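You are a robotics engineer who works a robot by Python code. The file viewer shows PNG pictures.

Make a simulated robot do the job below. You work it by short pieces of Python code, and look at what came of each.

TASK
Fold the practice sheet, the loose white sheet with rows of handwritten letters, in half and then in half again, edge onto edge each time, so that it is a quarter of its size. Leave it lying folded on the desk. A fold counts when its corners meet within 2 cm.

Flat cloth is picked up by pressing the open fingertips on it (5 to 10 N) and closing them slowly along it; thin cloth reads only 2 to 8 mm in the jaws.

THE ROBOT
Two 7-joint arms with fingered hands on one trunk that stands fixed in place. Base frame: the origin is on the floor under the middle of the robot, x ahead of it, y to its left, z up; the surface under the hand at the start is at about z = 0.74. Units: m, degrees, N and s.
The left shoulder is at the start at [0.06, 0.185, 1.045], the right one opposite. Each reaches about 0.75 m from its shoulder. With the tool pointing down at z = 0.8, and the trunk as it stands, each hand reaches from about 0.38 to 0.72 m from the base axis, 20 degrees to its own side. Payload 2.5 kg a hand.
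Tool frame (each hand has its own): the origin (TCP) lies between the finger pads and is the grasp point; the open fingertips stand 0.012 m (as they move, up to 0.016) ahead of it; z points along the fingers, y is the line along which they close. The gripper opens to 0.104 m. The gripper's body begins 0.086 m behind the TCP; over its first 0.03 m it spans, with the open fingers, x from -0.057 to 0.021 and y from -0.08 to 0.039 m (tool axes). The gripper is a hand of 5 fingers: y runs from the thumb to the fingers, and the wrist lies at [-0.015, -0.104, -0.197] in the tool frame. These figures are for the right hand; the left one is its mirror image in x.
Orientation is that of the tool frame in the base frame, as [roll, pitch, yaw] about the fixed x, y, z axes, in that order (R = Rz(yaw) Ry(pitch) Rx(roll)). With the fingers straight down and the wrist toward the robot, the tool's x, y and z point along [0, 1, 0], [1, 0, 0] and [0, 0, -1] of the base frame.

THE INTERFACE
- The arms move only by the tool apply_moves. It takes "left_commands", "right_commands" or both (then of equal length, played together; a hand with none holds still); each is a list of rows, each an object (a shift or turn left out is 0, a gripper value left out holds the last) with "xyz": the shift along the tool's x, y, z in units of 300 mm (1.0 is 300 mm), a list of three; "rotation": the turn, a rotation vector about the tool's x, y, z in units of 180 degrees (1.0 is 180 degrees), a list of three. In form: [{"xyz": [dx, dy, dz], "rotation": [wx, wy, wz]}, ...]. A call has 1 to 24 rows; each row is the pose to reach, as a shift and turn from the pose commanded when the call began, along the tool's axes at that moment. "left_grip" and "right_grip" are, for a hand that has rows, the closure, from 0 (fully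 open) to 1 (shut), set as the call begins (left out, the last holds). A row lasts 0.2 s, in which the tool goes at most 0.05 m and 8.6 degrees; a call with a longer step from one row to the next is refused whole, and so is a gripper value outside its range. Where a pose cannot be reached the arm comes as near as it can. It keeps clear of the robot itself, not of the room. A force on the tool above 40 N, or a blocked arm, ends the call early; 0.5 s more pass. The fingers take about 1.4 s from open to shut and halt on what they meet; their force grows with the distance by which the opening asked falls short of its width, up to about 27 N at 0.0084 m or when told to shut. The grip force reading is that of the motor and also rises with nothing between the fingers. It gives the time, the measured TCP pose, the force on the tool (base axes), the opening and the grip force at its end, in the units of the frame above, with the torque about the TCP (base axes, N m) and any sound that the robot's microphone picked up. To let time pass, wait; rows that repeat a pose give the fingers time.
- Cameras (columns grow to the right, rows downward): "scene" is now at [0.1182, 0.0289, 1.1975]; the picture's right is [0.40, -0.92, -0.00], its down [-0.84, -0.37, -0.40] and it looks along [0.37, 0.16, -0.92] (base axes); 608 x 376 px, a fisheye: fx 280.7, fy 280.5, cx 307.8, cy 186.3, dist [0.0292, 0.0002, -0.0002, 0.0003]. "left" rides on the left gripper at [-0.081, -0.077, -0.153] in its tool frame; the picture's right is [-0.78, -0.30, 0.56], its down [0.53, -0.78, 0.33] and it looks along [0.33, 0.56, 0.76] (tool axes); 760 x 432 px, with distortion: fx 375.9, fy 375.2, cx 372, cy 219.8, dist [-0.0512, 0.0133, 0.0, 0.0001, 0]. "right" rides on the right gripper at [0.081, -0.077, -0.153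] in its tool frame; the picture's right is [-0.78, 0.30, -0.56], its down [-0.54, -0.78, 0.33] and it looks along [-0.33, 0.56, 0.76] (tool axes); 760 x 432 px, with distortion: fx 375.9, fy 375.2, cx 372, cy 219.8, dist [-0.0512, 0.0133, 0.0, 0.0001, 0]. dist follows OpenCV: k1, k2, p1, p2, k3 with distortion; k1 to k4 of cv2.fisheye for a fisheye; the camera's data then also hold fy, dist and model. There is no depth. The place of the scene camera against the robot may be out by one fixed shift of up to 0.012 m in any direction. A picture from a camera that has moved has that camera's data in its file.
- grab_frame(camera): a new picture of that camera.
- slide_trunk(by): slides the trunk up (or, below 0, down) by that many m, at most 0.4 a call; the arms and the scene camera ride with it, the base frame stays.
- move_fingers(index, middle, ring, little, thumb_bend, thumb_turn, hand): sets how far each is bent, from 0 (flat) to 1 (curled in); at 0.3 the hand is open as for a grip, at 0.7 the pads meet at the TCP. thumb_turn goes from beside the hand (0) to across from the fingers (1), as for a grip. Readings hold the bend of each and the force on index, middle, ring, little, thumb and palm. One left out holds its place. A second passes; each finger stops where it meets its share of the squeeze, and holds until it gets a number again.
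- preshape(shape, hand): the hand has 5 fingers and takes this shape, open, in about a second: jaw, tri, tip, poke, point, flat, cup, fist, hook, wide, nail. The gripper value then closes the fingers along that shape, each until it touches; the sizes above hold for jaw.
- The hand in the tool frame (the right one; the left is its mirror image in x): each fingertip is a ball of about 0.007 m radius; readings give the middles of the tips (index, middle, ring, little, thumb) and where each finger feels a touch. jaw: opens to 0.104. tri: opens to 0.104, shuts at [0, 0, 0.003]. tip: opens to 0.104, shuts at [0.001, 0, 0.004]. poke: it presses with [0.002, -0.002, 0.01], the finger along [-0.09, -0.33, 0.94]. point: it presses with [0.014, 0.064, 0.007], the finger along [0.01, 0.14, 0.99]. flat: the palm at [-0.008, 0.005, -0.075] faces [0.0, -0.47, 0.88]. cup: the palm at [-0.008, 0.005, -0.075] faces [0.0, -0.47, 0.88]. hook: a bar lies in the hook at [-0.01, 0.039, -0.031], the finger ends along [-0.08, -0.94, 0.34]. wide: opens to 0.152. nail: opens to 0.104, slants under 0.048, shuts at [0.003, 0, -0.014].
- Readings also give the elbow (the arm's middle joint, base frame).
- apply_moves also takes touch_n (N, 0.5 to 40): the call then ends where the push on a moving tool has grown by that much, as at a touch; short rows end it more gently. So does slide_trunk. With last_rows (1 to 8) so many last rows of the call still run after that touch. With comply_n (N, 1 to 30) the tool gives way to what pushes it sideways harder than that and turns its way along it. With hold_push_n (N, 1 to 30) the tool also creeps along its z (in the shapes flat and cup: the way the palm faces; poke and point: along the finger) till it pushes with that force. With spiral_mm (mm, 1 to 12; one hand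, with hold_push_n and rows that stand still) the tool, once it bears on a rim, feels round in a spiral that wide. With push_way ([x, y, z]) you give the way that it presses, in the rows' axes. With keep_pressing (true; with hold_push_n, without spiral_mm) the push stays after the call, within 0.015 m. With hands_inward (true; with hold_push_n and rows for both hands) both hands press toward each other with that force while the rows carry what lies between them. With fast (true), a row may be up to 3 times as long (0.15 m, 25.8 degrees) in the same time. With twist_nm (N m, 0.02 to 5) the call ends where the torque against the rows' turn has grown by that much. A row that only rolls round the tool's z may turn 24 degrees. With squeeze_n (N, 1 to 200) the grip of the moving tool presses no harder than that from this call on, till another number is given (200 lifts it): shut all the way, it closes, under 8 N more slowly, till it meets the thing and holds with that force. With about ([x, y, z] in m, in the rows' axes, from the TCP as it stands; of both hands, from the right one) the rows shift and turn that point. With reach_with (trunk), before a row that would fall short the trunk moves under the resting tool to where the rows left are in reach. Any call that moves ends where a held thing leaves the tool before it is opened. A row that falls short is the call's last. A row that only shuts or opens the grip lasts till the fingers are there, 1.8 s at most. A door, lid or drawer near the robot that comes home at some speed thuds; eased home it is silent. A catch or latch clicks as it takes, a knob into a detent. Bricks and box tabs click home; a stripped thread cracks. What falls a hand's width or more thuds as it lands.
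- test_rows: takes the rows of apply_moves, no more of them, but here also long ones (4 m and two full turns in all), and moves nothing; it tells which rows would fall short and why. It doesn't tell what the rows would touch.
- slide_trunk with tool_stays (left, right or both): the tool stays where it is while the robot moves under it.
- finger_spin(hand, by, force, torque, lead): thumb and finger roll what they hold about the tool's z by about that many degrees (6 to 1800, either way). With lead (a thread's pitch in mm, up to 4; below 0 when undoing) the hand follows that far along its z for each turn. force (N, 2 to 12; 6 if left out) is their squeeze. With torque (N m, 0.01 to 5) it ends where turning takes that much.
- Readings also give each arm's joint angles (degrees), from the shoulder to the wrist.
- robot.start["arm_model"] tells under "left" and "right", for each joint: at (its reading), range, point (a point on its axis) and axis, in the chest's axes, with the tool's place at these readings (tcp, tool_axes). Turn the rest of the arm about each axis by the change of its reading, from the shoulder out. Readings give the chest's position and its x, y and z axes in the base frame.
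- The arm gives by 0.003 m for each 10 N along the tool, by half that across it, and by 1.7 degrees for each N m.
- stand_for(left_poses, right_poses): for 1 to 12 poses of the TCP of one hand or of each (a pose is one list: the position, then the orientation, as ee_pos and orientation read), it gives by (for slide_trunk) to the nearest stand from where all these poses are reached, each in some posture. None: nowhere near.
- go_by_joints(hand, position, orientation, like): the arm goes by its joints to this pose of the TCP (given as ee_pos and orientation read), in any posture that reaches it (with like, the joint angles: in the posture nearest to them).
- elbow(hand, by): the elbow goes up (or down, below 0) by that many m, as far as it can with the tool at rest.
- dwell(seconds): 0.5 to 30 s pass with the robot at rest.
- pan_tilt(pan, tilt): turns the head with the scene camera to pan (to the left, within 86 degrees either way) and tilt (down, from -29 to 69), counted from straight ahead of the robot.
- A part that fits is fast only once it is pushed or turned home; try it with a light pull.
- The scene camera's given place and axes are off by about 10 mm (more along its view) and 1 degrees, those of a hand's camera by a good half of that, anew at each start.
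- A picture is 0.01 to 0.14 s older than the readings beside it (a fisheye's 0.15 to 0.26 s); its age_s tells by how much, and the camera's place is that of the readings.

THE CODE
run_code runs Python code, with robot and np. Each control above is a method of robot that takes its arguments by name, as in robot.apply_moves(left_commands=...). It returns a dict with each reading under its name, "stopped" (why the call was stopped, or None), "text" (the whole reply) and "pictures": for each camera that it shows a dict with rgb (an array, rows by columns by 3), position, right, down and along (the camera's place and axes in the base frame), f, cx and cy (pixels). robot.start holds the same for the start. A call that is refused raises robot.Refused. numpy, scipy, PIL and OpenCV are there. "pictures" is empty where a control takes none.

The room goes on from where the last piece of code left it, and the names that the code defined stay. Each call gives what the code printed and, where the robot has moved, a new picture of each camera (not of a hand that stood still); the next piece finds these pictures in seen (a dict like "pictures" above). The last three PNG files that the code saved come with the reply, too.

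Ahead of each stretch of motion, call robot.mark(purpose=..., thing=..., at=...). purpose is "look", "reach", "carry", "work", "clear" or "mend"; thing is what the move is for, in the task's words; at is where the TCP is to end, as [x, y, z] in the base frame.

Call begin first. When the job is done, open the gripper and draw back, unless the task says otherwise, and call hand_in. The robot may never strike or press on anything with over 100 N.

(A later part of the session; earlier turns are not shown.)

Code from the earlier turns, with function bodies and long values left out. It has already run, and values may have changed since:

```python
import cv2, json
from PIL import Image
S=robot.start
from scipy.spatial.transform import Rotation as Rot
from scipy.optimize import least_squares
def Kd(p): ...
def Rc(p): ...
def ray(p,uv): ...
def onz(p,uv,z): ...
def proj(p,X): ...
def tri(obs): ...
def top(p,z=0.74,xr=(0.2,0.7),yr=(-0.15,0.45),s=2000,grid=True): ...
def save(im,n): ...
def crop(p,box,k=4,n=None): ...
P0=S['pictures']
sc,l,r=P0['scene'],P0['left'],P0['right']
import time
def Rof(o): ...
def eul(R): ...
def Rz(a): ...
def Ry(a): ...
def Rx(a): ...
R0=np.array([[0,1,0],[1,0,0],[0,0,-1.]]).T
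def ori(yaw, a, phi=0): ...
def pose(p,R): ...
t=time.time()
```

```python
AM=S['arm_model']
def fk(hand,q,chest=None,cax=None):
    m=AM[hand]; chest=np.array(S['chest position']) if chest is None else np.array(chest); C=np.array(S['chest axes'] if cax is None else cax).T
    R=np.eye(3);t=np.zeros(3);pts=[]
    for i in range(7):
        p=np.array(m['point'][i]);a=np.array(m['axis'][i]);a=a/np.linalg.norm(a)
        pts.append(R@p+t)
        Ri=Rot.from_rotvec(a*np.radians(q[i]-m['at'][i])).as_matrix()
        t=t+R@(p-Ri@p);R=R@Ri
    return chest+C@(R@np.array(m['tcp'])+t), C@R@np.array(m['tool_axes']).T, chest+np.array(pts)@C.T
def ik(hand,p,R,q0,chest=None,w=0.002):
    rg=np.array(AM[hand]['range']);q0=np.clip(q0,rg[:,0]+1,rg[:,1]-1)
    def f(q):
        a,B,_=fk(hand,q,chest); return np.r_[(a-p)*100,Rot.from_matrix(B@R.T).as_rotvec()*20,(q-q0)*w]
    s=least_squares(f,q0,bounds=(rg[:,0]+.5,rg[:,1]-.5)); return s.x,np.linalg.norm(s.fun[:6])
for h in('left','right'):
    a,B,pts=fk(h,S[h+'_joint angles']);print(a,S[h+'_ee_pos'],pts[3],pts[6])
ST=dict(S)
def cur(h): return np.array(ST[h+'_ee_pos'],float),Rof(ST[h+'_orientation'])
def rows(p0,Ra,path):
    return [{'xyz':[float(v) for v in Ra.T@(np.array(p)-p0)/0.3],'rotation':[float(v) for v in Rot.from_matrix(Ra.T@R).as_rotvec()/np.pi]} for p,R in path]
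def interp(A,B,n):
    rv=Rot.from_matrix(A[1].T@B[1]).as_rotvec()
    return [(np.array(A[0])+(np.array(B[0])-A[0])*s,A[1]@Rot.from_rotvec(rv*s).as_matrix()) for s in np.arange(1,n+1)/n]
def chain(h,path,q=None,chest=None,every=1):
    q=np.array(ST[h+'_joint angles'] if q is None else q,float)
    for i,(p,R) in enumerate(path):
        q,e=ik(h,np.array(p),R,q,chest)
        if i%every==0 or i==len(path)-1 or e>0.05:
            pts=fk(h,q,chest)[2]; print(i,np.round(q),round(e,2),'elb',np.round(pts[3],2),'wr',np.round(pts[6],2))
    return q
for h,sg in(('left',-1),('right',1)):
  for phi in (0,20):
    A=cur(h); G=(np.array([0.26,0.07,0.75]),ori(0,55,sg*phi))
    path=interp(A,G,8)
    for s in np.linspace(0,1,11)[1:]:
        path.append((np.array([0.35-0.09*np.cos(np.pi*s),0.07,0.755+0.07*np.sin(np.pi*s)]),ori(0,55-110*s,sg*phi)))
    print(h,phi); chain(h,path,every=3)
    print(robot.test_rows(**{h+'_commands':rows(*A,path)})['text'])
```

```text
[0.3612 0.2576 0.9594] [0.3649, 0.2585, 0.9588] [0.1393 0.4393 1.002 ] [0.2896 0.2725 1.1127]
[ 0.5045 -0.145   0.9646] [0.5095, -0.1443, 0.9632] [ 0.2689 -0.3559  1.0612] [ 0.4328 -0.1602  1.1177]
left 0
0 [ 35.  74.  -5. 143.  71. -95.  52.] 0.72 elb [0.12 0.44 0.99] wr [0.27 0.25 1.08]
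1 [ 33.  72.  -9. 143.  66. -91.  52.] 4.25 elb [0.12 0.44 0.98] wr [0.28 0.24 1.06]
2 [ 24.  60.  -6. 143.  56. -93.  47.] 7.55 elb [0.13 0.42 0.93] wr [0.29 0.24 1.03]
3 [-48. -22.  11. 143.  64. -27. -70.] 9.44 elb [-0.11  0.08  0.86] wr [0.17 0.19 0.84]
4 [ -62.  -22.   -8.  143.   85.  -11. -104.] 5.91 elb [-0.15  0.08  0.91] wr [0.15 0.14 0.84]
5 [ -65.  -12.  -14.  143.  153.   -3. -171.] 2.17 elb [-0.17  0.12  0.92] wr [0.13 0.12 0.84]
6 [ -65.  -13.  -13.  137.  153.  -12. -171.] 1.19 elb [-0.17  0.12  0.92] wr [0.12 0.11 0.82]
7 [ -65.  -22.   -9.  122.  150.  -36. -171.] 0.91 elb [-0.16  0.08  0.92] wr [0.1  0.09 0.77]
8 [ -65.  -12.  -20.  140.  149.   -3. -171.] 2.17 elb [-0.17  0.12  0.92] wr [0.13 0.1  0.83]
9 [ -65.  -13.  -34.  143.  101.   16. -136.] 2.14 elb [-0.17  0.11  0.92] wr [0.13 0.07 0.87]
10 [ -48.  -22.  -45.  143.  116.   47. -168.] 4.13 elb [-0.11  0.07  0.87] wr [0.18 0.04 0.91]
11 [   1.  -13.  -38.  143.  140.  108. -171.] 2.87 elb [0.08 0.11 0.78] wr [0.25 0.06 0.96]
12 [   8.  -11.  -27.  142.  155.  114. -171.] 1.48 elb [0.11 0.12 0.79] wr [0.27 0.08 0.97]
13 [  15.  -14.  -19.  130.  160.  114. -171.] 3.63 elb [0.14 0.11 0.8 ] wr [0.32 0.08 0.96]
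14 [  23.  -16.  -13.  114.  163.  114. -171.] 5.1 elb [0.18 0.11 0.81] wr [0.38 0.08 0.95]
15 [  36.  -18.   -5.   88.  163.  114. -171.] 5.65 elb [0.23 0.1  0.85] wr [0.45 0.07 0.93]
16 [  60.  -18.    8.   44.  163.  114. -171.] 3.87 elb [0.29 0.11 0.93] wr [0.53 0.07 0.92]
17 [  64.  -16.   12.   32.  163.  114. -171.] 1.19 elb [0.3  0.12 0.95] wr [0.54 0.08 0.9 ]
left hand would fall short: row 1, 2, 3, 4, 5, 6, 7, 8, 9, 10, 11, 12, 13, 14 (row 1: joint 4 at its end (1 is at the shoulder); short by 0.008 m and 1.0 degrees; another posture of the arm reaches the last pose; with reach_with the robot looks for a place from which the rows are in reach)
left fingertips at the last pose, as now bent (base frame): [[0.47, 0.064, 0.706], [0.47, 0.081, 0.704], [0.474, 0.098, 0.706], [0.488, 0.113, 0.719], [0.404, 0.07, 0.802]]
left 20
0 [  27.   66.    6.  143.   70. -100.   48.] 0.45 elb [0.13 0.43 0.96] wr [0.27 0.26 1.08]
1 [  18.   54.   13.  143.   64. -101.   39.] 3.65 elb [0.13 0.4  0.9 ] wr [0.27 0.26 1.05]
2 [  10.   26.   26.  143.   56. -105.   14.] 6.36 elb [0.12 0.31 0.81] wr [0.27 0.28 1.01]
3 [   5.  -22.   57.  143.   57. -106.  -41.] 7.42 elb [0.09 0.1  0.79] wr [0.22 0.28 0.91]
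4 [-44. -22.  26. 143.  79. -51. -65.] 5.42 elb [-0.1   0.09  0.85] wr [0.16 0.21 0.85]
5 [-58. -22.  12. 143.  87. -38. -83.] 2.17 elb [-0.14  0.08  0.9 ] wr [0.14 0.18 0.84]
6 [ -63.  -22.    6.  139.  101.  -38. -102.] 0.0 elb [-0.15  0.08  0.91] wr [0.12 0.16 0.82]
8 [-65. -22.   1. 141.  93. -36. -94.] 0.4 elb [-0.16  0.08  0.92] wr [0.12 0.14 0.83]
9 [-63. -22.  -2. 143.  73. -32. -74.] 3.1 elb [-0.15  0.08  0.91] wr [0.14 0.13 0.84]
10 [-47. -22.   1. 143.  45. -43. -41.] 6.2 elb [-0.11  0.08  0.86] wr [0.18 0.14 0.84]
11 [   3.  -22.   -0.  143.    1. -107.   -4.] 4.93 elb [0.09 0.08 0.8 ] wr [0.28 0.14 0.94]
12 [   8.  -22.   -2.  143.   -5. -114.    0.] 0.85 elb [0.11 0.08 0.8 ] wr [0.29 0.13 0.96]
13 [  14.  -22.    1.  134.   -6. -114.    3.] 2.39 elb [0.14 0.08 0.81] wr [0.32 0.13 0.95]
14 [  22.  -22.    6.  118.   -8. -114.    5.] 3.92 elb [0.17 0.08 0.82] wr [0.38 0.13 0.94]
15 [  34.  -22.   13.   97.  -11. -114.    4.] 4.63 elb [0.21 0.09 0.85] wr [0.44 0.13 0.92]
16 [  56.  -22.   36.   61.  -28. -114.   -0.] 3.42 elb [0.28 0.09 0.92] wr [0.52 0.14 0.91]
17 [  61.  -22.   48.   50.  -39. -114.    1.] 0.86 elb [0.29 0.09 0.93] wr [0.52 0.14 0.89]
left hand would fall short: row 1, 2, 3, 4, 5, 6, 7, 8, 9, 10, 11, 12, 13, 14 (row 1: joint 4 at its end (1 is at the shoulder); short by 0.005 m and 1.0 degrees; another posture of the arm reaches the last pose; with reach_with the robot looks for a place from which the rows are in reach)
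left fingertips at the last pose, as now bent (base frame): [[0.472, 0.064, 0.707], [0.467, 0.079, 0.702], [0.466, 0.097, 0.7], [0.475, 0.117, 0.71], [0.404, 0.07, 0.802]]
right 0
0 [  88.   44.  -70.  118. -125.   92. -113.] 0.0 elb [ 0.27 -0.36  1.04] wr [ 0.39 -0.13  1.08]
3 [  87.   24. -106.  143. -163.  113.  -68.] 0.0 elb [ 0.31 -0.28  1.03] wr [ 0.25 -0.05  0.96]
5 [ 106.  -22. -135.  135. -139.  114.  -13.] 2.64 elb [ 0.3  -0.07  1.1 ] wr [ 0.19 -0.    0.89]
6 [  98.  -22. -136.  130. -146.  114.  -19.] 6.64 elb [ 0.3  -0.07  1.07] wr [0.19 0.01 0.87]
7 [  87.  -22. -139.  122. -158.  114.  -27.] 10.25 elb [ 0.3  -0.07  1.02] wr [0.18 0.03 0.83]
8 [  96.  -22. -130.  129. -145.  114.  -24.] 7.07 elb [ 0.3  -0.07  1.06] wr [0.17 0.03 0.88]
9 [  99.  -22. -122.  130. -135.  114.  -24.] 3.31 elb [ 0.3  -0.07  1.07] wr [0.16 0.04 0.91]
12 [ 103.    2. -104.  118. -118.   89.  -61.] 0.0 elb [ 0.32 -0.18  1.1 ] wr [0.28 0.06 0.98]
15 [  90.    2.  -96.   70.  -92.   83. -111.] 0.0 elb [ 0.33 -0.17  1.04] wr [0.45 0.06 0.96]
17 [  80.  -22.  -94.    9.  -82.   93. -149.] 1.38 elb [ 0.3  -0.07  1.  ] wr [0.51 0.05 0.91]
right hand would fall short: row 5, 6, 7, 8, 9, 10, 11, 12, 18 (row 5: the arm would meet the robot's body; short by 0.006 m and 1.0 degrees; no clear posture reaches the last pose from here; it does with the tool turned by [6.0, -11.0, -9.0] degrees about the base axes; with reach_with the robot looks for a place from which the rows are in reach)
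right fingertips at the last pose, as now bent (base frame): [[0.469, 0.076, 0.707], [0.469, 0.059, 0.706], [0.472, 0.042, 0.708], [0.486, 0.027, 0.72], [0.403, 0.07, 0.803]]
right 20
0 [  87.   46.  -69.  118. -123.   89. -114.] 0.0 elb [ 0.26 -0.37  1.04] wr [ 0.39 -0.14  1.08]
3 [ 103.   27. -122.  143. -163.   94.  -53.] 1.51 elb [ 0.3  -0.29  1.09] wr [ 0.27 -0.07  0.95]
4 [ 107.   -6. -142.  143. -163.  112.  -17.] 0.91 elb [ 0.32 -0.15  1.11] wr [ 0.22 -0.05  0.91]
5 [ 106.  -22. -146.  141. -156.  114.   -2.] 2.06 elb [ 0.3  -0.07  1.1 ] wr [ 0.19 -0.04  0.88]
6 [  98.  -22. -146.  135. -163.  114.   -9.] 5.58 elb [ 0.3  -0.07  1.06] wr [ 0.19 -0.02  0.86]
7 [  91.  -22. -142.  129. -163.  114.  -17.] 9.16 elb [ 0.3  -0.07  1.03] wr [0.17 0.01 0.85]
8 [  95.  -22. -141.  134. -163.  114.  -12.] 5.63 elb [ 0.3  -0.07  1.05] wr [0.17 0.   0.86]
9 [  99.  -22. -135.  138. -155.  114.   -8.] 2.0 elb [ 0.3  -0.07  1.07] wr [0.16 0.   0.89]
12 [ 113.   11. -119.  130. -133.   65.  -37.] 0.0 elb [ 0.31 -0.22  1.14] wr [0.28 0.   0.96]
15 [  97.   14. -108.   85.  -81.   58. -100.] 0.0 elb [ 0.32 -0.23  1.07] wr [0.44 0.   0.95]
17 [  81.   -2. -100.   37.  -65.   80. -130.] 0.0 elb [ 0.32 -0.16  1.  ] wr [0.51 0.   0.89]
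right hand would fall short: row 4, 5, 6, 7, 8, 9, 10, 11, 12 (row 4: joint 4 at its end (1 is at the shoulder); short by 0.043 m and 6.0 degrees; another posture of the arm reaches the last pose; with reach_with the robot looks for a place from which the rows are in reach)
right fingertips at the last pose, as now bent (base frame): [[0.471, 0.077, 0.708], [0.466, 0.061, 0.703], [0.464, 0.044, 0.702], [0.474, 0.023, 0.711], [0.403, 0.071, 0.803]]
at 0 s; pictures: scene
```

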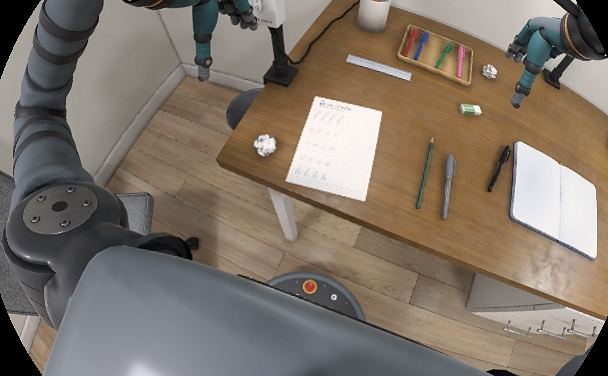

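```python
def prep(hand):
    m=AM[hand]; ax=np.array(m['axis']);ax/=np.linalg.norm(ax,axis=1,keepdims=True)
    Ks=np.array([[[0,-a[2],a[1]],[a[2],0,-a[0]],[-a[1],a[0],0]] for a in ax])
    return dict(P=np.array(m['point']),ax=ax,K=Ks,K2=Ks@Ks,at=np.array(m['at']),rg=np.array(m['range']),tcp=np.array(m['tcp']),T=np.array(m['tool_axes']).T)
MM={h:prep(h) for h in('left','right')}
C0=np.array(S['chest axes']).T; CH0=np.array(S['chest position'])
def fkj(h,q,ch):
    m=MM[h];R=C0.copy();t=ch.copy();pts=np.zeros((7,3));axs=np.zeros((7,3));d=np.radians(q-m['at'])
    for i in range(7):
        pts[i]=R@m['P'][i]+t;axs[i]=R@m['ax'][i]
        R=R@(np.eye(3)+np.sin(d[i])*m['K'][i]+(1-np.cos(d[i]))*m['K2'][i]);t=pts[i]-R@m['P'][i]
    p=R@m['tcp']+t
    return p,R@m['T'],pts,np.r_[np.cross(axs,p-pts).T,axs.T]
def ik2(h,p,R,q,ch,it=40,k=1.0):
    m=MM[h];q=np.array(q,float);mid=m['rg'].mean(1);hr=(m['rg'][:,1]-m['rg'][:,0])/2
    for i in range(it):
        a,B,pts,J=fkj(h,q,ch); e=np.r_[p-a,0.2*cv2.Rodrigues(R@B.T)[0].ravel()];J=J*np.array([1,1,1,.2,.2,.2])[:,None]
        Ji=J.T@np.linalg.inv(J@J.T+1e-4*np.eye(6)); dq=np.degrees(Ji@e)
        if i<it-6:
            u=(q-mid)/hr; g=-u**5*12*k; dq+=(np.eye(7)-Ji@J)@g
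        dq*=min(1,12/(np.abs(dq).max()+1e-9)); q=np.clip(q+dq,m['rg'][:,0],m['rg'][:,1])
    return q,np.linalg.norm(e),np.min(hr-np.abs(q-mid)),pts
def evalpath(h,path,dz,q=None,verbose=False):
    ch=CH0+[0,0,dz];q=np.array(ST[h+'_joint angles'] if q is None else q,float);E=[];M=[];J=[]
    for i,(p,R) in enumerate(path):
        q1,e,m,pts=ik2(h,np.array(p),R,q,ch,it=20);J.append(np.abs(q1-q).max());q=q1;E.append(e);M.append(m)
        if verbose: print(i,np.round(q),round(e,3),round(m),'elb',np.round(pts[3],2),'wr',np.round(pts[5],2))
    return q,np.array(E),np.array(M),np.array(J)
def foldpath(h,a0,a1,phi,yaw,y=0.07,n=10):
    sg=1 if h=='right' else -1; out=[]
    for s in np.linspace(0,1,n+1):
        out.append((np.array([0.26,y,0.755])+Rz(yaw)@np.array([0.09-0.09*np.cos(np.pi*s),0,0.07*np.sin(np.pi*s)]),ori(yaw,a0+(a1-a0)*s,sg*phi)))
    return out
for h in('left','right'):
  for dz in (0.1,0.15,0.2,0.25):
    for a0,phi,yaw in ((45,0,0),(45,20,0),(45,40,0),(55,20,0)):
        A=cur(h);A=(A[0]+[0,0,dz],A[1]);fp=foldpath(h,a0,-50,phi,yaw)
        q,E,M,J=evalpath(h,interp(A,fp[0],8)+fp[1:],dz)
        print(h,dz,a0,phi,yaw,'err',np.round(E[7:].max(),3),'marg',np.round(M[7:]),'jump',round(J[8:].max()))
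```

```text
left 0.1 45 0 0 err 0.0 marg [35. 21. 10.  4.  4. 12.  7.  8. 16. 23. 26.] jump 28
left 0.1 45 20 0 err 0.0 marg [15. 12.  9.  2.  2.  9. 21. 28. 31. 33. 32.] jump 26
left 0.1 45 40 0 err 0.078 marg [43. 29. 18. 11.  6.  0.  0.  0. 29. 54. 52.] jump 53
left 0.1 55 20 0 err 0.0 marg [20. 15. 13.  5.  3.  7. 18. 26. 28. 30. 30.] jump 27
left 0.15 45 0 0 err 0.002 marg [41. 34. 21. 14. 13. 18. 19. 19. 23. 28.  7.] jump 48
left 0.15 45 20 0 err 0.0 marg [21. 17. 19. 14. 12. 17. 27. 33. 34. 35. 31.] jump 31
left 0.15 45 40 0 err 0.027 marg [48. 43. 31. 23. 17.  2.  2.  0. 33. 58. 43.] jump 44
left 0.15 55 20 0 err 0.0 marg [28. 21. 18. 17. 13. 16. 25. 32. 31. 33. 31.] jump 32
left 0.2 45 0 0 err 0.019 marg [40. 48. 34. 25. 23. 27. 30. 29. 31. 29. 17.] jump 29
left 0.2 45 20 0 err 0.011 marg [25. 24. 23. 26. 23. 26. 36. 40. 39. 36.  1.] jump 48
left 0.2 45 40 0 err 0.002 marg [52. 48. 45. 36. 32. 34. 42. 44. 43. 39.  7.] jump 44
left 0.2 55 20 0 err 0.011 marg [28. 28. 24. 25. 24. 26. 34. 40. 38. 35.  3.] jump 48
left 0.25 45 0 0 err 0.042 marg [32. 46. 48. 38. 34. 37. 41. 39. 34.  7.  0.] jump 50
left 0.25 45 20 0 err 0.033 marg [23. 28. 29. 32. 35. 38. 42. 41. 37. 24.  0.] jump 36
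left 0.25 45 40 0 err 0.029 marg [31. 52. 50. 48. 46. 47. 48. 46. 42. 26.  2.] jump 32
left 0.25 55 20 0 err 0.032 marg [21. 30. 31. 31. 30. 33. 36. 37. 35. 27.  5.] jump 43
right 0.1 45 0 0 err 0.099 marg [ 0.  0.  0.  3. 13. 21. 26. 27. 23. 12.  5.] jump 29
right 0.1 45 20 0 err 0.111 marg [ 0.  0.  0.  0.  2. 12. 27. 41. 37. 30. 15.] jump 34
right 0.1 45 40 0 err 0.161 marg [ 0.  0.  0.  0.  0.  0.  9. 32. 49. 42. 34.] jump 44
right 0.1 55 20 0 err 0.161 marg [ 0.  0.  0.  0.  0.  6. 21. 40. 38. 31. 15.] jump 36
right 0.15 45 0 0 err 0.094 marg [ 0.  0.  0.  5. 13. 21. 26. 25. 20.  0.  2.] jump 49
right 0.15 45 20 0 err 0.122 marg [ 0.  0.  0.  0.  0.  4. 19. 39. 35. 25.  3.] jump 42
right 0.15 45 40 0 err 0.178 marg [ 0.  0.  0.  0.  0.  0.  2. 28. 46. 38. 26.] jump 51
right 0.15 55 20 0 err 0.172 marg [ 0.  0.  0.  0.  0.  0. 13. 33. 35. 26.  0.] jump 47
right 0.2 45 0 0 err 0.125 marg [ 0.  0.  0.  4. 10. 17. 24. 23. 16.  5.  6.] jump 30
right 0.2 45 20 0 err 0.147 marg [ 0.  0.  0.  0.  0.  0. 13. 35. 31. 16.  0.] jump 36
right 0.2 45 40 0 err 0.497 marg [ 0.  0.  0.  0.  0.  0.  0. 25. 41. 31. 14.] jump 65
right 0.2 55 20 0 err 0.21 marg [ 0.  0.  0.  0.  0.  0.  7. 29. 31. 18.  4.] jump 34
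right 0.25 45 0 0 err 0.227 marg [ 0.  0.  0.  0.  3. 11. 22. 19.  5.  7.  9.] jump 40
right 0.25 45 20 0 err 0.207 marg [ 0.  0.  0.  0.  0.  0.  8. 33. 24.  3.  3.] jump 40
right 0.25 45 40 0 err 0.17 marg [ 0.  0.  0.  5.  0.  0.  6. 26. 34.  7. 12.] jump 43
right 0.25 55 20 0 err 0.349 marg [ 0.  0.  0.  0.  0.  0.  1. 26. 26.  1.  1.] jump 46
at 0 s; pictures: none, as the robot has not moved
```

```python
tipF=np.array([-0.012,0.106,-0.02])
def rp(x,y,yaw,a=10,z=0.75,phi=0): 
    R=ori(yaw,a,phi); return (np.array([x,y,z])-R@tipF,R)
for dz in (0.13,0.16):
    print('dz',dz)
    A=cur('right')
    keys=[rp(0.495,0.05,88),rp(0.43,0.0,80),rp(0.35,0.11,70),rp(0.35,0.02,70),rp(0.35,0.02,20),rp(0.38,0.02,110)]
    q=None
    for K in keys:
        q,E,M,J=evalpath('right',interp(A,K,5),dz,q);A=K
        print(np.round(K[0],3),np.round(q),np.round(E.max(),3),np.round(M), np.round(fkj('right',q,CH0+[0,0,dz])[2][3],2))
    A=cur('left');fp=foldpath('left',60,-55,15,0,y=0.06)
    evalpath('left',interp(A,fp[0],8)+fp[1:],dz,verbose=True)
```

```text
dz 0.13
[ 0.479 -0.05   0.712] [  53.    8.  -50.   15.  -74.   63. -172.] 0.43 [37. 22.  0.  0.  0.] [ 0.28 -0.21  1.02]
[ 0.401 -0.097  0.712] [  32.   28.  -42.   61.  -90.   59. -172.] 0.427 [0. 0. 0. 0. 0.] [ 0.2  -0.3   0.97]
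[0.304 0.019 0.712] [  44.   37. -100.  101. -157.   20. -156.] 0.281 [ 0.  0.  0. 13.  7.] [ 0.21 -0.33  1.01]
[ 0.304 -0.071  0.712] [  52.   51. -110.  103. -153.    5. -159.] 0.0 [ 8.  9. 10. 11. 11.] [ 0.2  -0.38  1.06]
[ 0.251 -0.003  0.712] [ -40.   -3.  -24.  122. -164.   41. -172.] 0.172 [3. 0. 0. 0. 0.] [-0.1  -0.16  0.96]
[ 0.403 -0.079  0.712] [  75.   14. -147.   48. -164.  -57. -136.] 0.07 [ 0.  2. 16.  1.  0.] [ 0.31 -0.24  1.09]
0 [-20.  68.   8. 144.  36. -70.  52.] 0.021 0 elb [0.04 0.44 1.08] wr [0.23 0.26 1.11]
1 [-32.  56.   5. 144.  14. -62.  50.] 0.052 0 elb [-0.    0.41  1.04] wr [0.2  0.26 1.05]
2 [-41.  44.  -3. 144.  -8. -47.  50.] 0.036 0 elb [-0.05  0.37  1.01] wr [0.16 0.23 1.01]
3 [-47.  32.  -9. 141. -30. -29.  54.] 0.0 3 elb [-0.1   0.32  1.  ] wr [0.13 0.2  0.97]
4 [-52.  11.  -6. 130. -48.  -4.  58.] 0.0 14 elb [-0.14  0.24  1.  ] wr [0.1  0.18 0.92]
5 [-53.  -6.  -0. 117. -40.  22.  39.] 0.0 13 elb [-0.14  0.16  1.  ] wr [0.08 0.17 0.87]
6 [-49.  -5.  -4. 101. -20.  38.  18.] 0.0 17 elb [-0.13  0.16  0.98] wr [0.06 0.15 0.81]
7 [-41.  -1. -12.  83.  -6.  55.   3.] 0.0 22 elb [-0.1   0.18  0.96] wr [0.05 0.13 0.76]
8 [-49.   4. -16. 103.   4.  32.  -3.] 0.0 17 elb [-0.13  0.2   0.98] wr [0.06 0.13 0.82]
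9 [-52.   2. -15. 120.   9.   7.  -7.] 0.0 14 elb [-0.14  0.19  0.99] wr [0.08 0.13 0.88]
10 [-47.  -2. -14. 131.  -1. -21.   3.] 0.0 13 elb [-0.13  0.17  0.98] wr [0.12 0.13 0.94]
11 [-31.   5. -18. 135.  -8. -51.  20.] 0.0 9 elb [-0.07  0.2   0.93] wr [0.18 0.13 0.98]
12 [-12.  10. -21. 132.   1. -75.  29.] 0.0 12 elb [0.02 0.22 0.91] wr [0.24 0.13 1.01]
13 [  6.  14. -23. 121.  13. -89.  36.] 0.0 23 elb [0.1  0.24 0.91] wr [0.3  0.13 1.02]
14 [ 21.  18. -30. 105.  28. -92.  43.] 0.0 23 elb [0.17 0.26 0.94] wr [0.37 0.13 1.02]
15 [ 36.  20. -40.  85.  43. -90.  45.] 0.0 25 elb [0.22 0.27 0.97] wr [0.43 0.13 1.01]
16 [ 48.  16. -50.  61.  57. -87.  40.] 0.0 28 elb [0.26 0.24 1.01] wr [0.49 0.13 0.98]
17 [ 62.  -3. -53.   9.  63. -82.  18.] 0.002 7 elb [0.3  0.15 1.06] wr [0.53 0.13 0.95]
dz 0.16
[ 0.479 -0.05   0.712] [  48.   10.  -48.   19.  -73.   59. -172.] 0.45 [32. 24.  0.  0.  0.] [ 0.27 -0.22  1.03]
[ 0.401 -0.097  0.712] [  37.   19.  -38.   37.  -88.   61. -172.] 0.444 [0. 0. 0. 0. 0.] [ 0.23 -0.26  1.01]
[0.304 0.019 0.712] [  40.   34.  -99.   94. -158.   15. -158.] 0.32 [ 0.  0.  0. 13.  6.] [ 0.21 -0.32  1.02]
[ 0.304 -0.071  0.712] [  47.   48. -108.   96. -153.    2. -161.] 0.0 [ 7.  8.  9. 10. 11.] [ 0.2  -0.37  1.07]
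[ 0.251 -0.003  0.712] [ -38.   -5.  -21.  113. -164.   34. -172.] 0.166 [3. 0. 0. 0. 0.] [-0.09 -0.15  0.98]
[ 0.403 -0.079  0.712] [  66.   10. -147.   33. -164.  -62. -136.] 0.071 [ 0.  1. 16.  3.  0.] [ 0.3  -0.22  1.08]
0 [-22.  67.   2. 144.  28. -65.  53.] 0.001 0 elb [0.04 0.43 1.1 ] wr [0.22 0.26 1.11]
1 [-32.  56.  -2. 144.   6. -56.  54.] 0.013 0 elb [-0.    0.41  1.07] wr [0.19 0.24 1.07]
2 [-40.  45.  -9. 142. -17. -43.  57.] 0.0 2 elb [-0.05  0.37  1.04] wr [0.16 0.22 1.02]
3 [-46.  31. -11. 134. -39. -25.  64.] 0.0 10 elb [-0.09  0.32  1.03] wr [0.13 0.2  0.97]
4 [-50.   5.  -3. 123. -58.   5.  64.] 0.0 16 elb [-0.14  0.21  1.02] wr [0.1  0.18 0.92]
5 [-49.  -8.   2. 109. -39.  27.  37.] 0.0 15 elb [-0.13  0.15  1.01] wr [0.08 0.17 0.87]
6 [-44.  -5.  -3.  92. -19.  43.  16.] 0.0 18 elb [-0.12  0.16  1.  ] wr [0.06 0.15 0.81]
7 [-36.  -1. -11.  71.  -5.  61.   3.] 0.0 22 elb [-0.08  0.17  0.97] wr [0.05 0.13 0.76]
8 [-44.   4. -16.  94.   4.  37.  -2.] 0.0 22 elb [-0.12  0.2   1.  ] wr [0.06 0.13 0.82]
9 [-48.   3. -15. 112.  11.  12.  -7.] 0.0 18 elb [-0.13  0.19  1.01] wr [0.08 0.13 0.88]
10 [-46.  -3. -12. 124.   4. -16.  -1.] 0.0 20 elb [-0.12  0.17  1.  ] wr [0.12 0.13 0.94]
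11 [-33.   2. -16. 129.  -6. -44.  17.] 0.0 15 elb [-0.07  0.19  0.97] wr [0.18 0.13 0.98]
12 [-15.   9. -20. 126.  -0. -68.  27.] 0.0 18 elb [0.01 0.22 0.94] wr [0.24 0.13 1.01]
13 [  2.  13. -23. 116.  11. -82.  34.] 0.0 28 elb [0.09 0.24 0.94] wr [0.3  0.13 1.02]
14 [ 18.  16. -28. 101.  24. -87.  39.] 0.0 28 elb [0.16 0.25 0.96] wr [0.37 0.13 1.02]
15 [ 32.  17. -37.  81.  38. -87.  40.] 0.0 28 elb [0.21 0.25 0.99] wr [0.43 0.13 1.01]
16 [ 44.  12. -45.  54.  50. -84.  34.] 0.0 31 elb [0.26 0.23 1.02] wr [0.49 0.13 0.98]
17 [ 59.  -4. -46.   6.  55. -78.  16.] 0.012 4 elb [0.29 0.17 1.06] wr [0.52 0.13 0.95]
at 0 s; pictures: none, as the robot has not moved
```

```python
rng=np.random.default_rng(0)
def sols(h,K,dz,n=25):
    m=MM[h];out=[]
    for i in range(n):
        q0=m['rg'].mean(1)+(rng.random(7)-.5)*(m['rg'][:,1]-m['rg'][:,0])*0.8
        q,e,mg,pts=ik2(h,K[0],K[1],q0,CH0+[0,0,dz],it=70)
        if e<0.002 and not any(np.abs(q-o[0]).max()<25 for o in out): out.append((q,mg,pts[3]))
    return sorted(out,key=lambda o:-o[1])
for K,n in ((rp(0.495,0.05,80),'far80'),(rp(0.495,0.05,60),'far60'),(rp(0.495,0.05,45),'far45'),(rp(0.43,0.0,75),'pin75'),(rp(0.43,0.0,55),'pin55'),(rp(0.35,0.11,70),'cr70'),(rp(0.35,0.02,20),'cr20'),(rp(0.38,0.02,110),'110')):
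    print(n)
    for q,mg,el in sols('right',K,0.14)[:4]: print('   ',np.round(q),round(mg),np.round(el,2))
```

```text
far80
    [ 55.  23. -93.  48. -43.  39.  86.] 46 [ 0.27 -0.27  1.04]
    [ 38.  18. -48.  48. -89.  55.  96.] 41 [ 0.23 -0.25  0.99]
    [ 36.  16. -42.  48.  86. -58. -84.] 39 [ 0.23 -0.25  0.98]
    [ 31.   5. -12.  48.  59. -70. -89.] 28 [ 0.21 -0.2   0.96]
far60
    [  18.   20.  -36.   77. -120.   45.  131.] 41 [ 0.15 -0.27  0.94]
    [ 12.   7. -16.  77.  50. -56. -60.] 30 [ 0.13 -0.22  0.93]
    [  63.   30. -117.   77.  106.   -0.  -35.] 30 [ 0.27 -0.31  1.07]
    [  63.   30. -117.   77.  -14.    0.   84.] 30 [ 0.27 -0.31  1.07]
far45
    [ 44.  33. -92.  88.   9. -24.  52.] 55 [ 0.22 -0.32  1.01]
    [  8.  16. -34.  88.  32. -40. -20.] 39 [ 0.11 -0.25  0.93]
    [   1.   -0.  -14.   88. -150.   50.  137.] 14 [ 0.08 -0.18  0.91]
    [  69.   25. -131.   88.  159.   26.  -68.] 5 [ 0.29 -0.28  1.08]
pin75
    [ 43.  44. -84.  78. -62.  28. 101.] 63 [ 0.2  -0.36  1.03]
    [ 17.  32. -37.  78. -97.  53. 108.] 55 [ 0.14 -0.32  0.96]
    [ 15.  30. -33.  78.  80. -55. -73.] 53 [ 0.14 -0.31  0.96]
    [  61.   41. -114.   78.  -20.   19.   74.] 33 [ 0.24 -0.35  1.07]
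pin55
    [  5.  37. -41.  96.  55. -34. -33.] 48 [ 0.09 -0.34  0.96]
    [ 22.  46. -66.  96.  50. -21. -11.] 48 [ 0.14 -0.37  1.  ]
    [ 37.  48. -88.  96.  30. -13.  20.] 48 [ 0.18 -0.37  1.03]
    [ -6.  16. -14.  96.  50. -53. -54.] 39 [ 0.05 -0.26  0.92]
cr70
    [  2.  24. -43.  99.  47. -44. -41.] 45 [ 0.08 -0.28  0.93]
    [ 28.  36. -80.  99.  40. -25.  -6.] 45 [ 0.17 -0.33  0.98]
    [  52.   34. -112.   99.    3.  -16.   51.] 35 [ 0.24 -0.32  1.03]
    [  -5.   14.  -29.   99. -135.   53.  128.] 29 [ 0.05 -0.24  0.92]
cr20
    [-29.  13. -40. 112. -35. -40.  36.] 32 [-0.06 -0.23  0.94]
    [  1.  31. -76. 112. -37. -61.  72.] 32 [ 0.07 -0.31  0.94]
    [  -2.   30.  -73.  112.  143.   59. -111.] 21 [ 0.06 -0.3   0.94]
110
    [ 48.  22. -74.  44. -66.  69.  70.] 42 [ 0.25 -0.27  1.02]
    [  41.   19.  -51.   44.   93.  -78. -108.] 37 [ 0.24 -0.26  0.99]
    [ 63. -17. 117.  44. 111.  87.  28.] 6 [ 0.29 -0.12  1.06]
at 0 s; pictures: none, as the robot has not moved
```

```python
def upd(r,show=True,hs=('left','right')):
    for k,v in r.items():
        if k not in('pictures','text'): ST[k]=v
    if show:
        print('stopped:',r.get('stopped'),'t',r.get('clock'),'chest',r.get('chest position'))
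        for h in hs:
            if h+'_ee_pos' in r: print(h,r[h+'_ee_pos'],r[h+'_orientation'],'F',r[h+'_wrist_force'],'w',r[h+'_width'],'g',r[h+'_grip_force'],'ff',r.get(h+'_finger forces'),'q',r.get(h+'_joint angles'))
    return r
def tips(h):
    p,R=cur(h); return p+np.array(ST[h+'_fingertips'])@R.T
robot.mark(purpose='reach',thing='practice sheet',at=[0.47,-0.04,0.73])
r=upd(robot.slide_trunk(by=0.125,tool_stays='both'))
r=upd(robot.preshape(shape='flat',hand='right'))
print(r['text'])
```

```text
stopped: None t 2.4 chest [0.004, 0.0013, 1.1718]
left [0.3664, 0.2574, 0.9576] [-179.8, 0.2, 90.1] F [0.3, -0.3, 0.1] w 0.1038 g 0.0 ff [0.1, 0.0, 0.0, 0.1, 0.0, 0.0] q [-2.1, 80.0, 2.2, 140.0, 55.3, -73.5, 51.5]
right [0.5088, -0.1434, 0.9639] [-179.8, 0.1, 90.0] F [-0.4, -0.4, 0.9] w 0.1039 g 0.1 ff [0.0, 0.1, 0.0, 0.1, 0.0, 0.0] q [77.1, 46.5, -75.6, 107.6, -129.0, 78.4, -119.2]
stopped: None t 3.3 chest [0.0041, 0.0014, 1.1717]
left [0.3649, 0.2573, 0.9576] [-179.9, 0.2, 90.1] F [0.1, -0.6, 0.6] w 0.1038 g 0.1 ff [0.0, 0.1, 0.0, 0.0, 0.0, 0.0] q [-2.0, 80.1, 2.3, 140.1, 55.4, -73.6, 51.5]
right [0.5092, -0.1445, 0.9629] [-179.9, 0.1, 89.9] F [0.0, 0.1, 0.1] w 0.0961 g 0.0 ff [0.1, 0.0, 0.1, 0.0, 0.1, 0.0] q [77.2, 46.5, -75.5, 107.6, -128.9, 78.5, -119.2]
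clock: 3.3
left_ee_pos: [0.3649, 0.2573, 0.9576]
left_orientation: [-179.9, 0.2, 90.1]
left_wrist_force: [0.1, -0.6, 0.6]
left_wrist_torque: [0.03, 0.02, 0.0]
left_width: 0.1038
left_grip_force: 0.1
left_shape: jaw
left_bend: [0.3, 0.3, 0.3, 0.3, 0.3, 0.97]
left_finger forces: [0.0, 0.1, 0.0, 0.0, 0.0, 0.0]
left_fingertips: [[-0.0059, 0.0571, 0.003], [0.0111, 0.0586, 0.0039], [0.0277, 0.0604, 0.0001], [0.043, 0.0566, -0.0194], [-0.0002, -0.059, 0.002]]
left_joint angles: [-2.0, 80.1, 2.3, 140.1, 55.4, -73.6, 51.5]
left_elbow: [0.0769, 0.4502, 1.1251]
right_ee_pos: [0.5092, -0.1445, 0.9629]
right_orientation: [-179.9, 0.1, 89.9]
right_wrist_force: [0.0, 0.1, 0.1]
right_wrist_torque: [-0.03, 0.01, 0.0]
right_width: 0.0961
right_grip_force: 0.0
right_shape: flat
right_bend: [0.01, 0.04, 0.04, 0.02, 0.33, 0.09]
right_finger forces: [0.1, 0.0, 0.1, 0.0, 0.1, 0.0]
right_fingertips: [[0.011, 0.0946, -0.0232], [-0.0097, 0.1006, -0.0142], [-0.0322, 0.0935, -0.0211], [-0.054, 0.0745, -0.0333], [0.0494, 0.0521, -0.0453]]
right_joint angles: [77.2, 46.5, -75.5, 107.6, -128.9, 78.5, -119.2]
right_elbow: [0.258, -0.3694, 1.1287]
trunk travel left (down, up): [-0.725, 0.125]
chest position: [0.0041, 0.0014, 1.1717]
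chest axes: [[1.0, 0.0, -0.0032], [0.0, 1.0, -0.0007], [0.0032, 0.0007, 1.0]]
head pan, tilt: [23.6, 66.3]
at 3 s; pictures: scene, right
```

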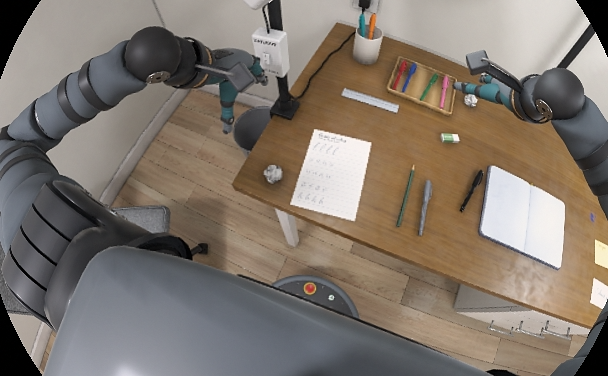

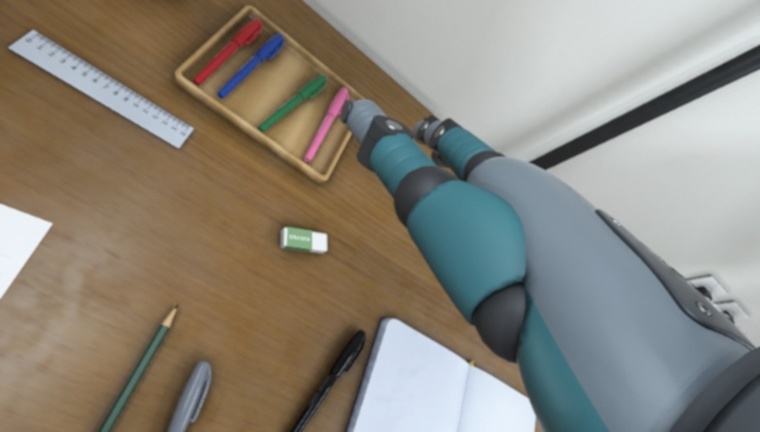

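```python
g=robot.grab_frame(camera='scene'); print(g.keys()); print(g.get('text'))
t=robot.test_rows(right_commands=[{'xyz':[0,0,0]}]); print(t['text'], t.keys())
sc=seen['scene']; print({k:v for k,v in sc.items() if k!='rgb'})
crop(sc,(100,0,400,240),4,'c1.png')
DZ=ST['chest position'][2]-CH0[2]
def jpath(h,q1,n=8):
    q0=np.array(ST[h+'_joint angles']);o=[]
    for s in np.linspace(0,1,n+1):
        p,R,pts,_=fkj(h,q0+(q1-q0)*s,CH0+[0,0,DZ]);o.append(p+R@tipF)
    return np.array(o)
K=rp(0.49,0.045,88,a=5,z=0.81)
for q,mg,el in sols('right',K,DZ,40):
    jp=jpath('right',q);print(np.round(q),round(mg),np.round(el,2),'len',np.linalg.norm(np.diff(jp,axis=0),axis=1).sum().round(2),'maxdq',np.abs(q-ST['right_joint angles']).max().round());print(np.round(jp.T,2))
```

```text
dict_keys(['stopped', 'text', 'taken', 'pictures'])
taken
every row is in reach
right fingertips at the last pose, as now bent (base frame): [[0.603, -0.134, 0.987], [0.609, -0.155, 0.979], [0.602, -0.177, 0.984], [0.582, -0.199, 0.997], [0.56, -0.097, 1.009]] dict_keys(['stopped', 'text', 'every row is in reach', 'right fingertips at the last pose, as now bent (base frame)', 'pictures'])
{'position': array([0.1183, 0.029 , 1.3232]), 'right': array([ 0.401 , -0.9161, -0.0007]), 'down': array([-0.8401, -0.3674, -0.3991]), 'along': array([ 0.3654,  0.1606, -0.9169]), 'f': 280.7, 'cx': 307.8, 'cy': 186.3, 'fy': 280.5, 'dist': array([ 0.0292,  0.0002, -0.0002,  0.0003]), 'model': 'fisheye', 'age_s': 0.176}
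[ 57.  28. -75.  61. -73.  56. 107.] 51 [ 0.27 -0.3   1.04] len 0.45 maxdq 226.0
[[ 0.61  0.6   0.57  0.52  0.48  0.44  0.44  0.45  0.49]
 [-0.16 -0.17 -0.18 -0.16 -0.12 -0.07 -0.02  0.02  0.05]
 [ 0.99  0.94  0.88  0.84  0.81  0.8   0.8   0.81  0.81]]
[ 46.  23. -50.  61. -94.  68. 108.] 46 [ 0.25 -0.28  1.  ] len 0.42 maxdq 227.0
[[ 0.61  0.61  0.58  0.54  0.5   0.47  0.46  0.47  0.49]
 [-0.16 -0.17 -0.18 -0.16 -0.13 -0.08 -0.02  0.02  0.05]
 [ 0.99  0.95  0.9   0.86  0.82  0.81  0.81  0.81  0.81]]
[ 45.  22. -47.  61.  84. -70. -72.] 45 [ 0.25 -0.27  1.  ] len 0.82 maxdq 212.0
[[ 0.61  0.58  0.56  0.6   0.66  0.7   0.69  0.6   0.49]
 [-0.16 -0.04  0.04  0.06  0.03 -0.02 -0.04 -0.01  0.05]
 [ 0.99  0.96  1.    1.06  1.07  1.01  0.9   0.81  0.81]]
at 3 s; pictures: scene, c1.png
```

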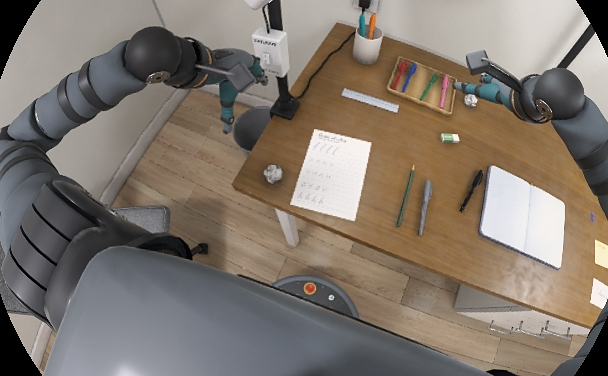

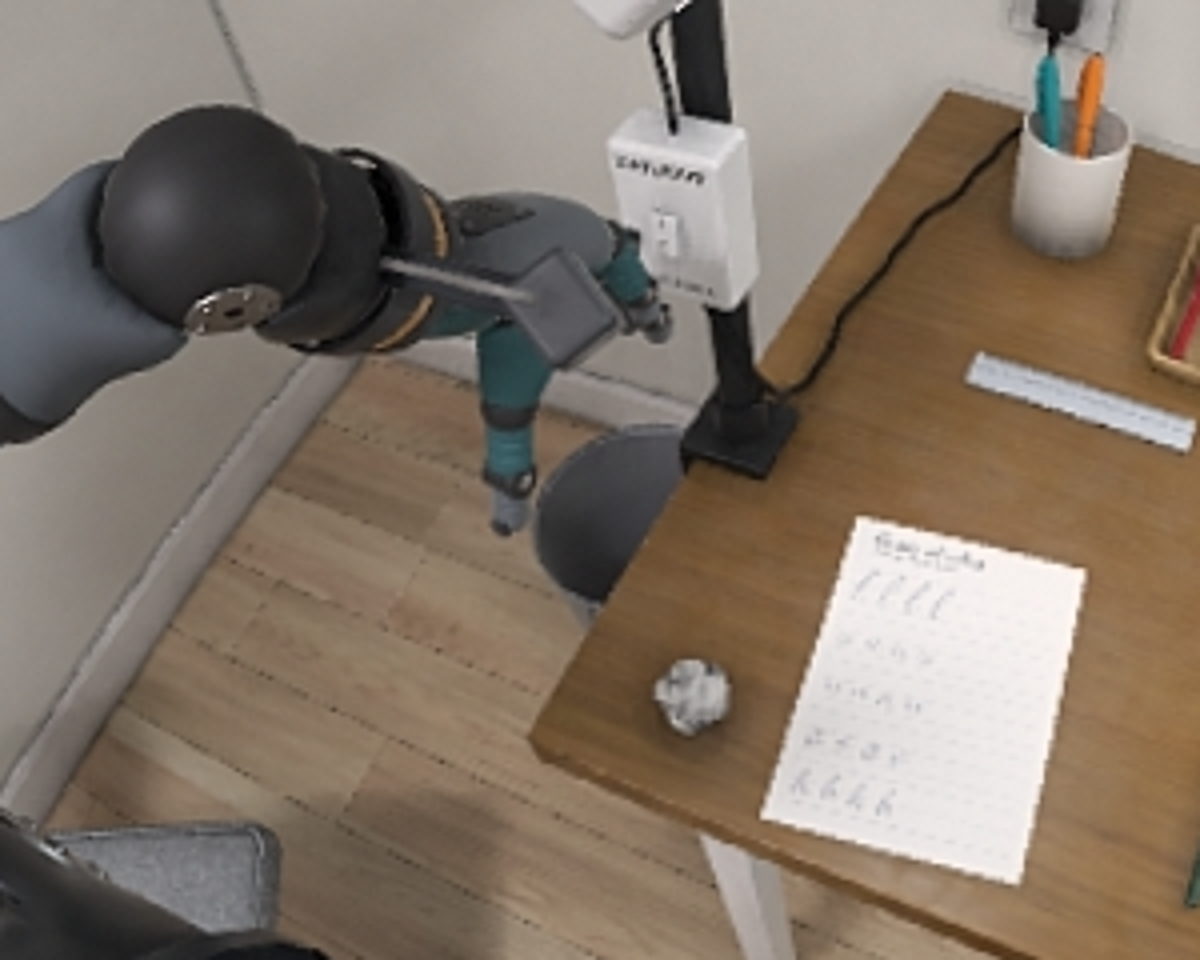

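```python
r=upd(robot.move_fingers(index=0.05,middle=0.02,ring=0.065,thumb_bend=0.1,thumb_turn=0.0,hand='right'),hs=['right'])
T=np.array(ST['right_fingertips']);print(T,ST['right_bend'])
for a in (0,5,10): print(a,(T@ori(88,a).T)[:,2])
K=rp(0.492,0.05,88,a=5,z=0.815)
q1,e,mg,_=ik2('right',K[0],K[1],[50,25,-60,61,-85,62,107],CH0+[0,0,DZ],k=0.1);print(q1,e)
q0=np.array(ST['right_joint angles'])
for s in np.linspace(0,1,9):
    p,R,pts,_=fkj('right',q0+(q1-q0)*s,CH0+[0,0,DZ]);X=p+np.r_[T,[[0.081,-0.077,-0.153]]]@R.T
    print(np.round(X[:,2],3),np.round(X[1],2))
```

```text
stopped: None t 5.3 chest [0.004, 0.0014, 1.1717]
right [0.5069, -0.1452, 0.9634] [-179.9, 0.1, 89.9] F [0.4, 0.0, -0.7] w 0.1635 g 0.1 ff [0.1, 0.0, 0.0, 0.0, 0.1, 0.0] q [77.2, 46.8, -75.5, 108.1, -128.8, 78.7, -119.1]
[[ 0.0102  0.091  -0.0194]
 [-0.0116  0.1039 -0.0167]
 [-0.0308  0.0905 -0.0184]
 [-0.0548  0.0734 -0.0341]
 [ 0.1072 -0.0412 -0.0872]] [0.04, 0.02, 0.06, 0.02, 0.14, 0.0]
0 [0.0194 0.0167 0.0184 0.0341 0.0872]
5 [0.0273 0.0257 0.0262 0.0404 0.0833]
10 [0.0349 0.0345 0.0338 0.0463 0.0787]
[ 51.4391  25.3477 -61.529   61.3541 -84.7425  62.6406 108.9253] 3.2159359137519293e-16
[0.986 0.983 0.985 1.    1.053 1.119] [ 0.61 -0.16  0.98]
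[0.953 0.94  0.938 0.948 1.074 1.133] [ 0.6  -0.17  0.94]
[0.91  0.892 0.891 0.901 1.069 1.125] [ 0.57 -0.17  0.89]
[0.865 0.847 0.853 0.869 1.033 1.091] [ 0.53 -0.16  0.85]
[0.828 0.817 0.83  0.853 0.973 1.038] [ 0.49 -0.12  0.82]
[0.807 0.804 0.822 0.852 0.909 0.982] [ 0.46 -0.07  0.8 ]
[0.803 0.806 0.823 0.854 0.863 0.941] [ 0.45 -0.02  0.81]
[0.808 0.812 0.823 0.848 0.85  0.925] [0.46 0.02 0.81]
[0.813 0.812 0.812 0.826 0.869 0.932] [0.49 0.05 0.81]
at 5 s; pictures: scene, right
```

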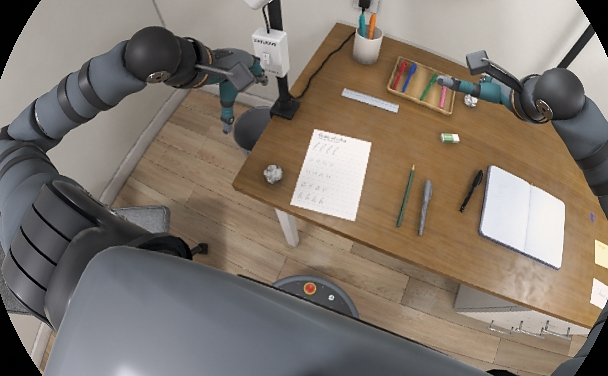

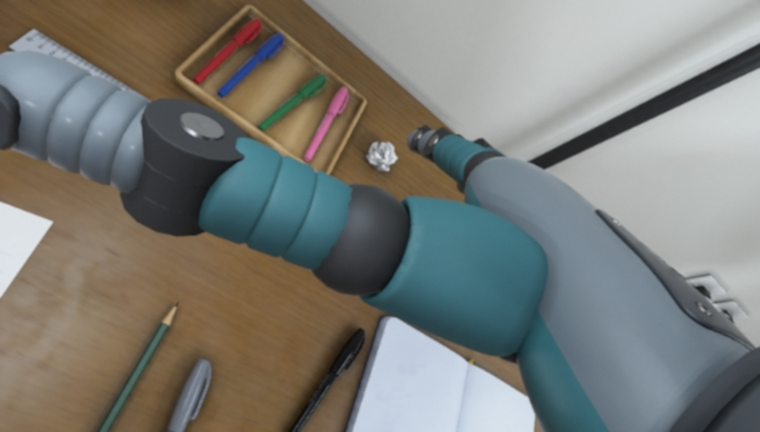

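```python
tipF=np.array([-0.0116,0.1039,-0.0167])
K=rp(0.4884,0.056,88.3,a=8,z=0.805)
q1,e,mg,_=ik2('right',K[0],K[1],[50,25,-60,61,-85,62,107],CH0+[0,0,DZ],k=0.1);print(q1,e)
robot.mark(purpose='reach',thing='practice sheet',at=[float(v) for v in K[0]])
r=upd(robot.go_by_joints(hand='right',position=[float(v) for v in K[0]],orientation=[float(v) for v in eul(K[1])],like=[float(v) for v in q1]))
print(tips('right'))
```

```text
[ 49.3341  23.7242 -60.0657  58.2911 -82.4449  61.5462 104.158 ] 1.0992618411266542e-15
stopped: None t 10.1 chest [0.0036, 0.001, 1.1698]
left [0.3649, 0.2576, 0.9577] [-179.9, 0.2, 90.1] F [-0.8, -0.2, -0.2] w 0.1038 g 0.0 ff [0.0, 0.1, 0.0, 0.1, 0.0, 0.0] q [-1.6, 80.2, 2.1, 140.1, 55.6, -73.7, 51.6]
right [0.4751, -0.0438, 0.7733] [172.2, 0.1, 178.2] F [0.5, -1.1, 0.1] w 0.1644 g 0.1 ff [0.0, 0.1, 0.0, 0.0, 0.0, 0.0] q [49.6, 25.3, -61.5, 60.9, -81.9, 60.5, 105.5]
[[ 0.4676  0.044   0.8049]
 [ 0.4886  0.0566  0.8044]
 [ 0.5086  0.0424  0.8039]
 [ 0.5303  0.024   0.8179]
 [ 0.3657 -0.0946  0.8545]]
at 10 s; pictures: scene, right
```

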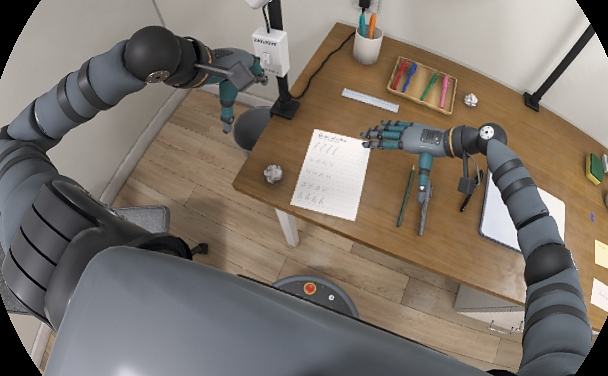

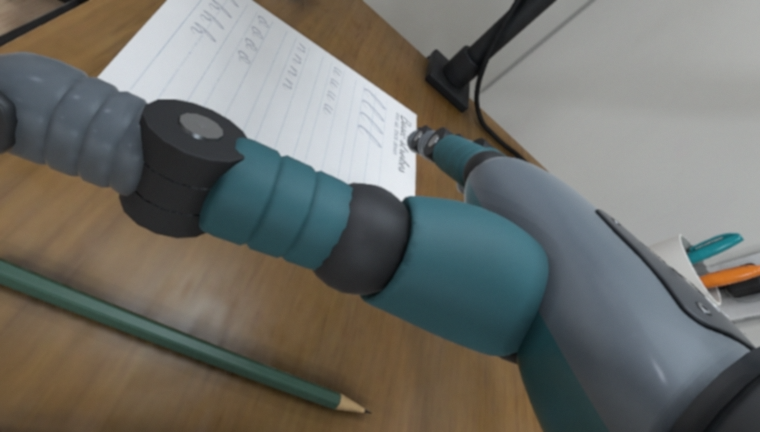

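```python
def overlay(p,pts,box,k,n,col=(255,0,0)):
    im=crop(p,box,k).copy()
    for uv in proj(p,pts):
        c=((uv+0.5-np.array(box[:2]))*k).astype(int); cv2.circle(im,(int(c[0]),int(c[1])),4,col,1)
    save(im,n)
sc1=seen['scene'];r1=seen['right']
COR=np.array([[0.519,0.036,0.743],[0.4985,0.180,0.743],[0.293,0.149,0.743],[0.314,0.005,0.743]])
overlay(sc1,np.r_[tips('right'),tips('left'),COR],(200,50,460,250),5,'c1.png')
overlay(r1,np.r_[tips('right'),COR],(0,0,560,260),2,'c2.png')
print(tri([(l,(504.7,183.7)),(r1,(416.5,114))]))
```

```text
(array([0.4999, 0.18  , 0.738 ]), [array([0.3, 0.4]), array([0.5, 0.1])])
at 10 s; pictures: c1.png, c2.png
```

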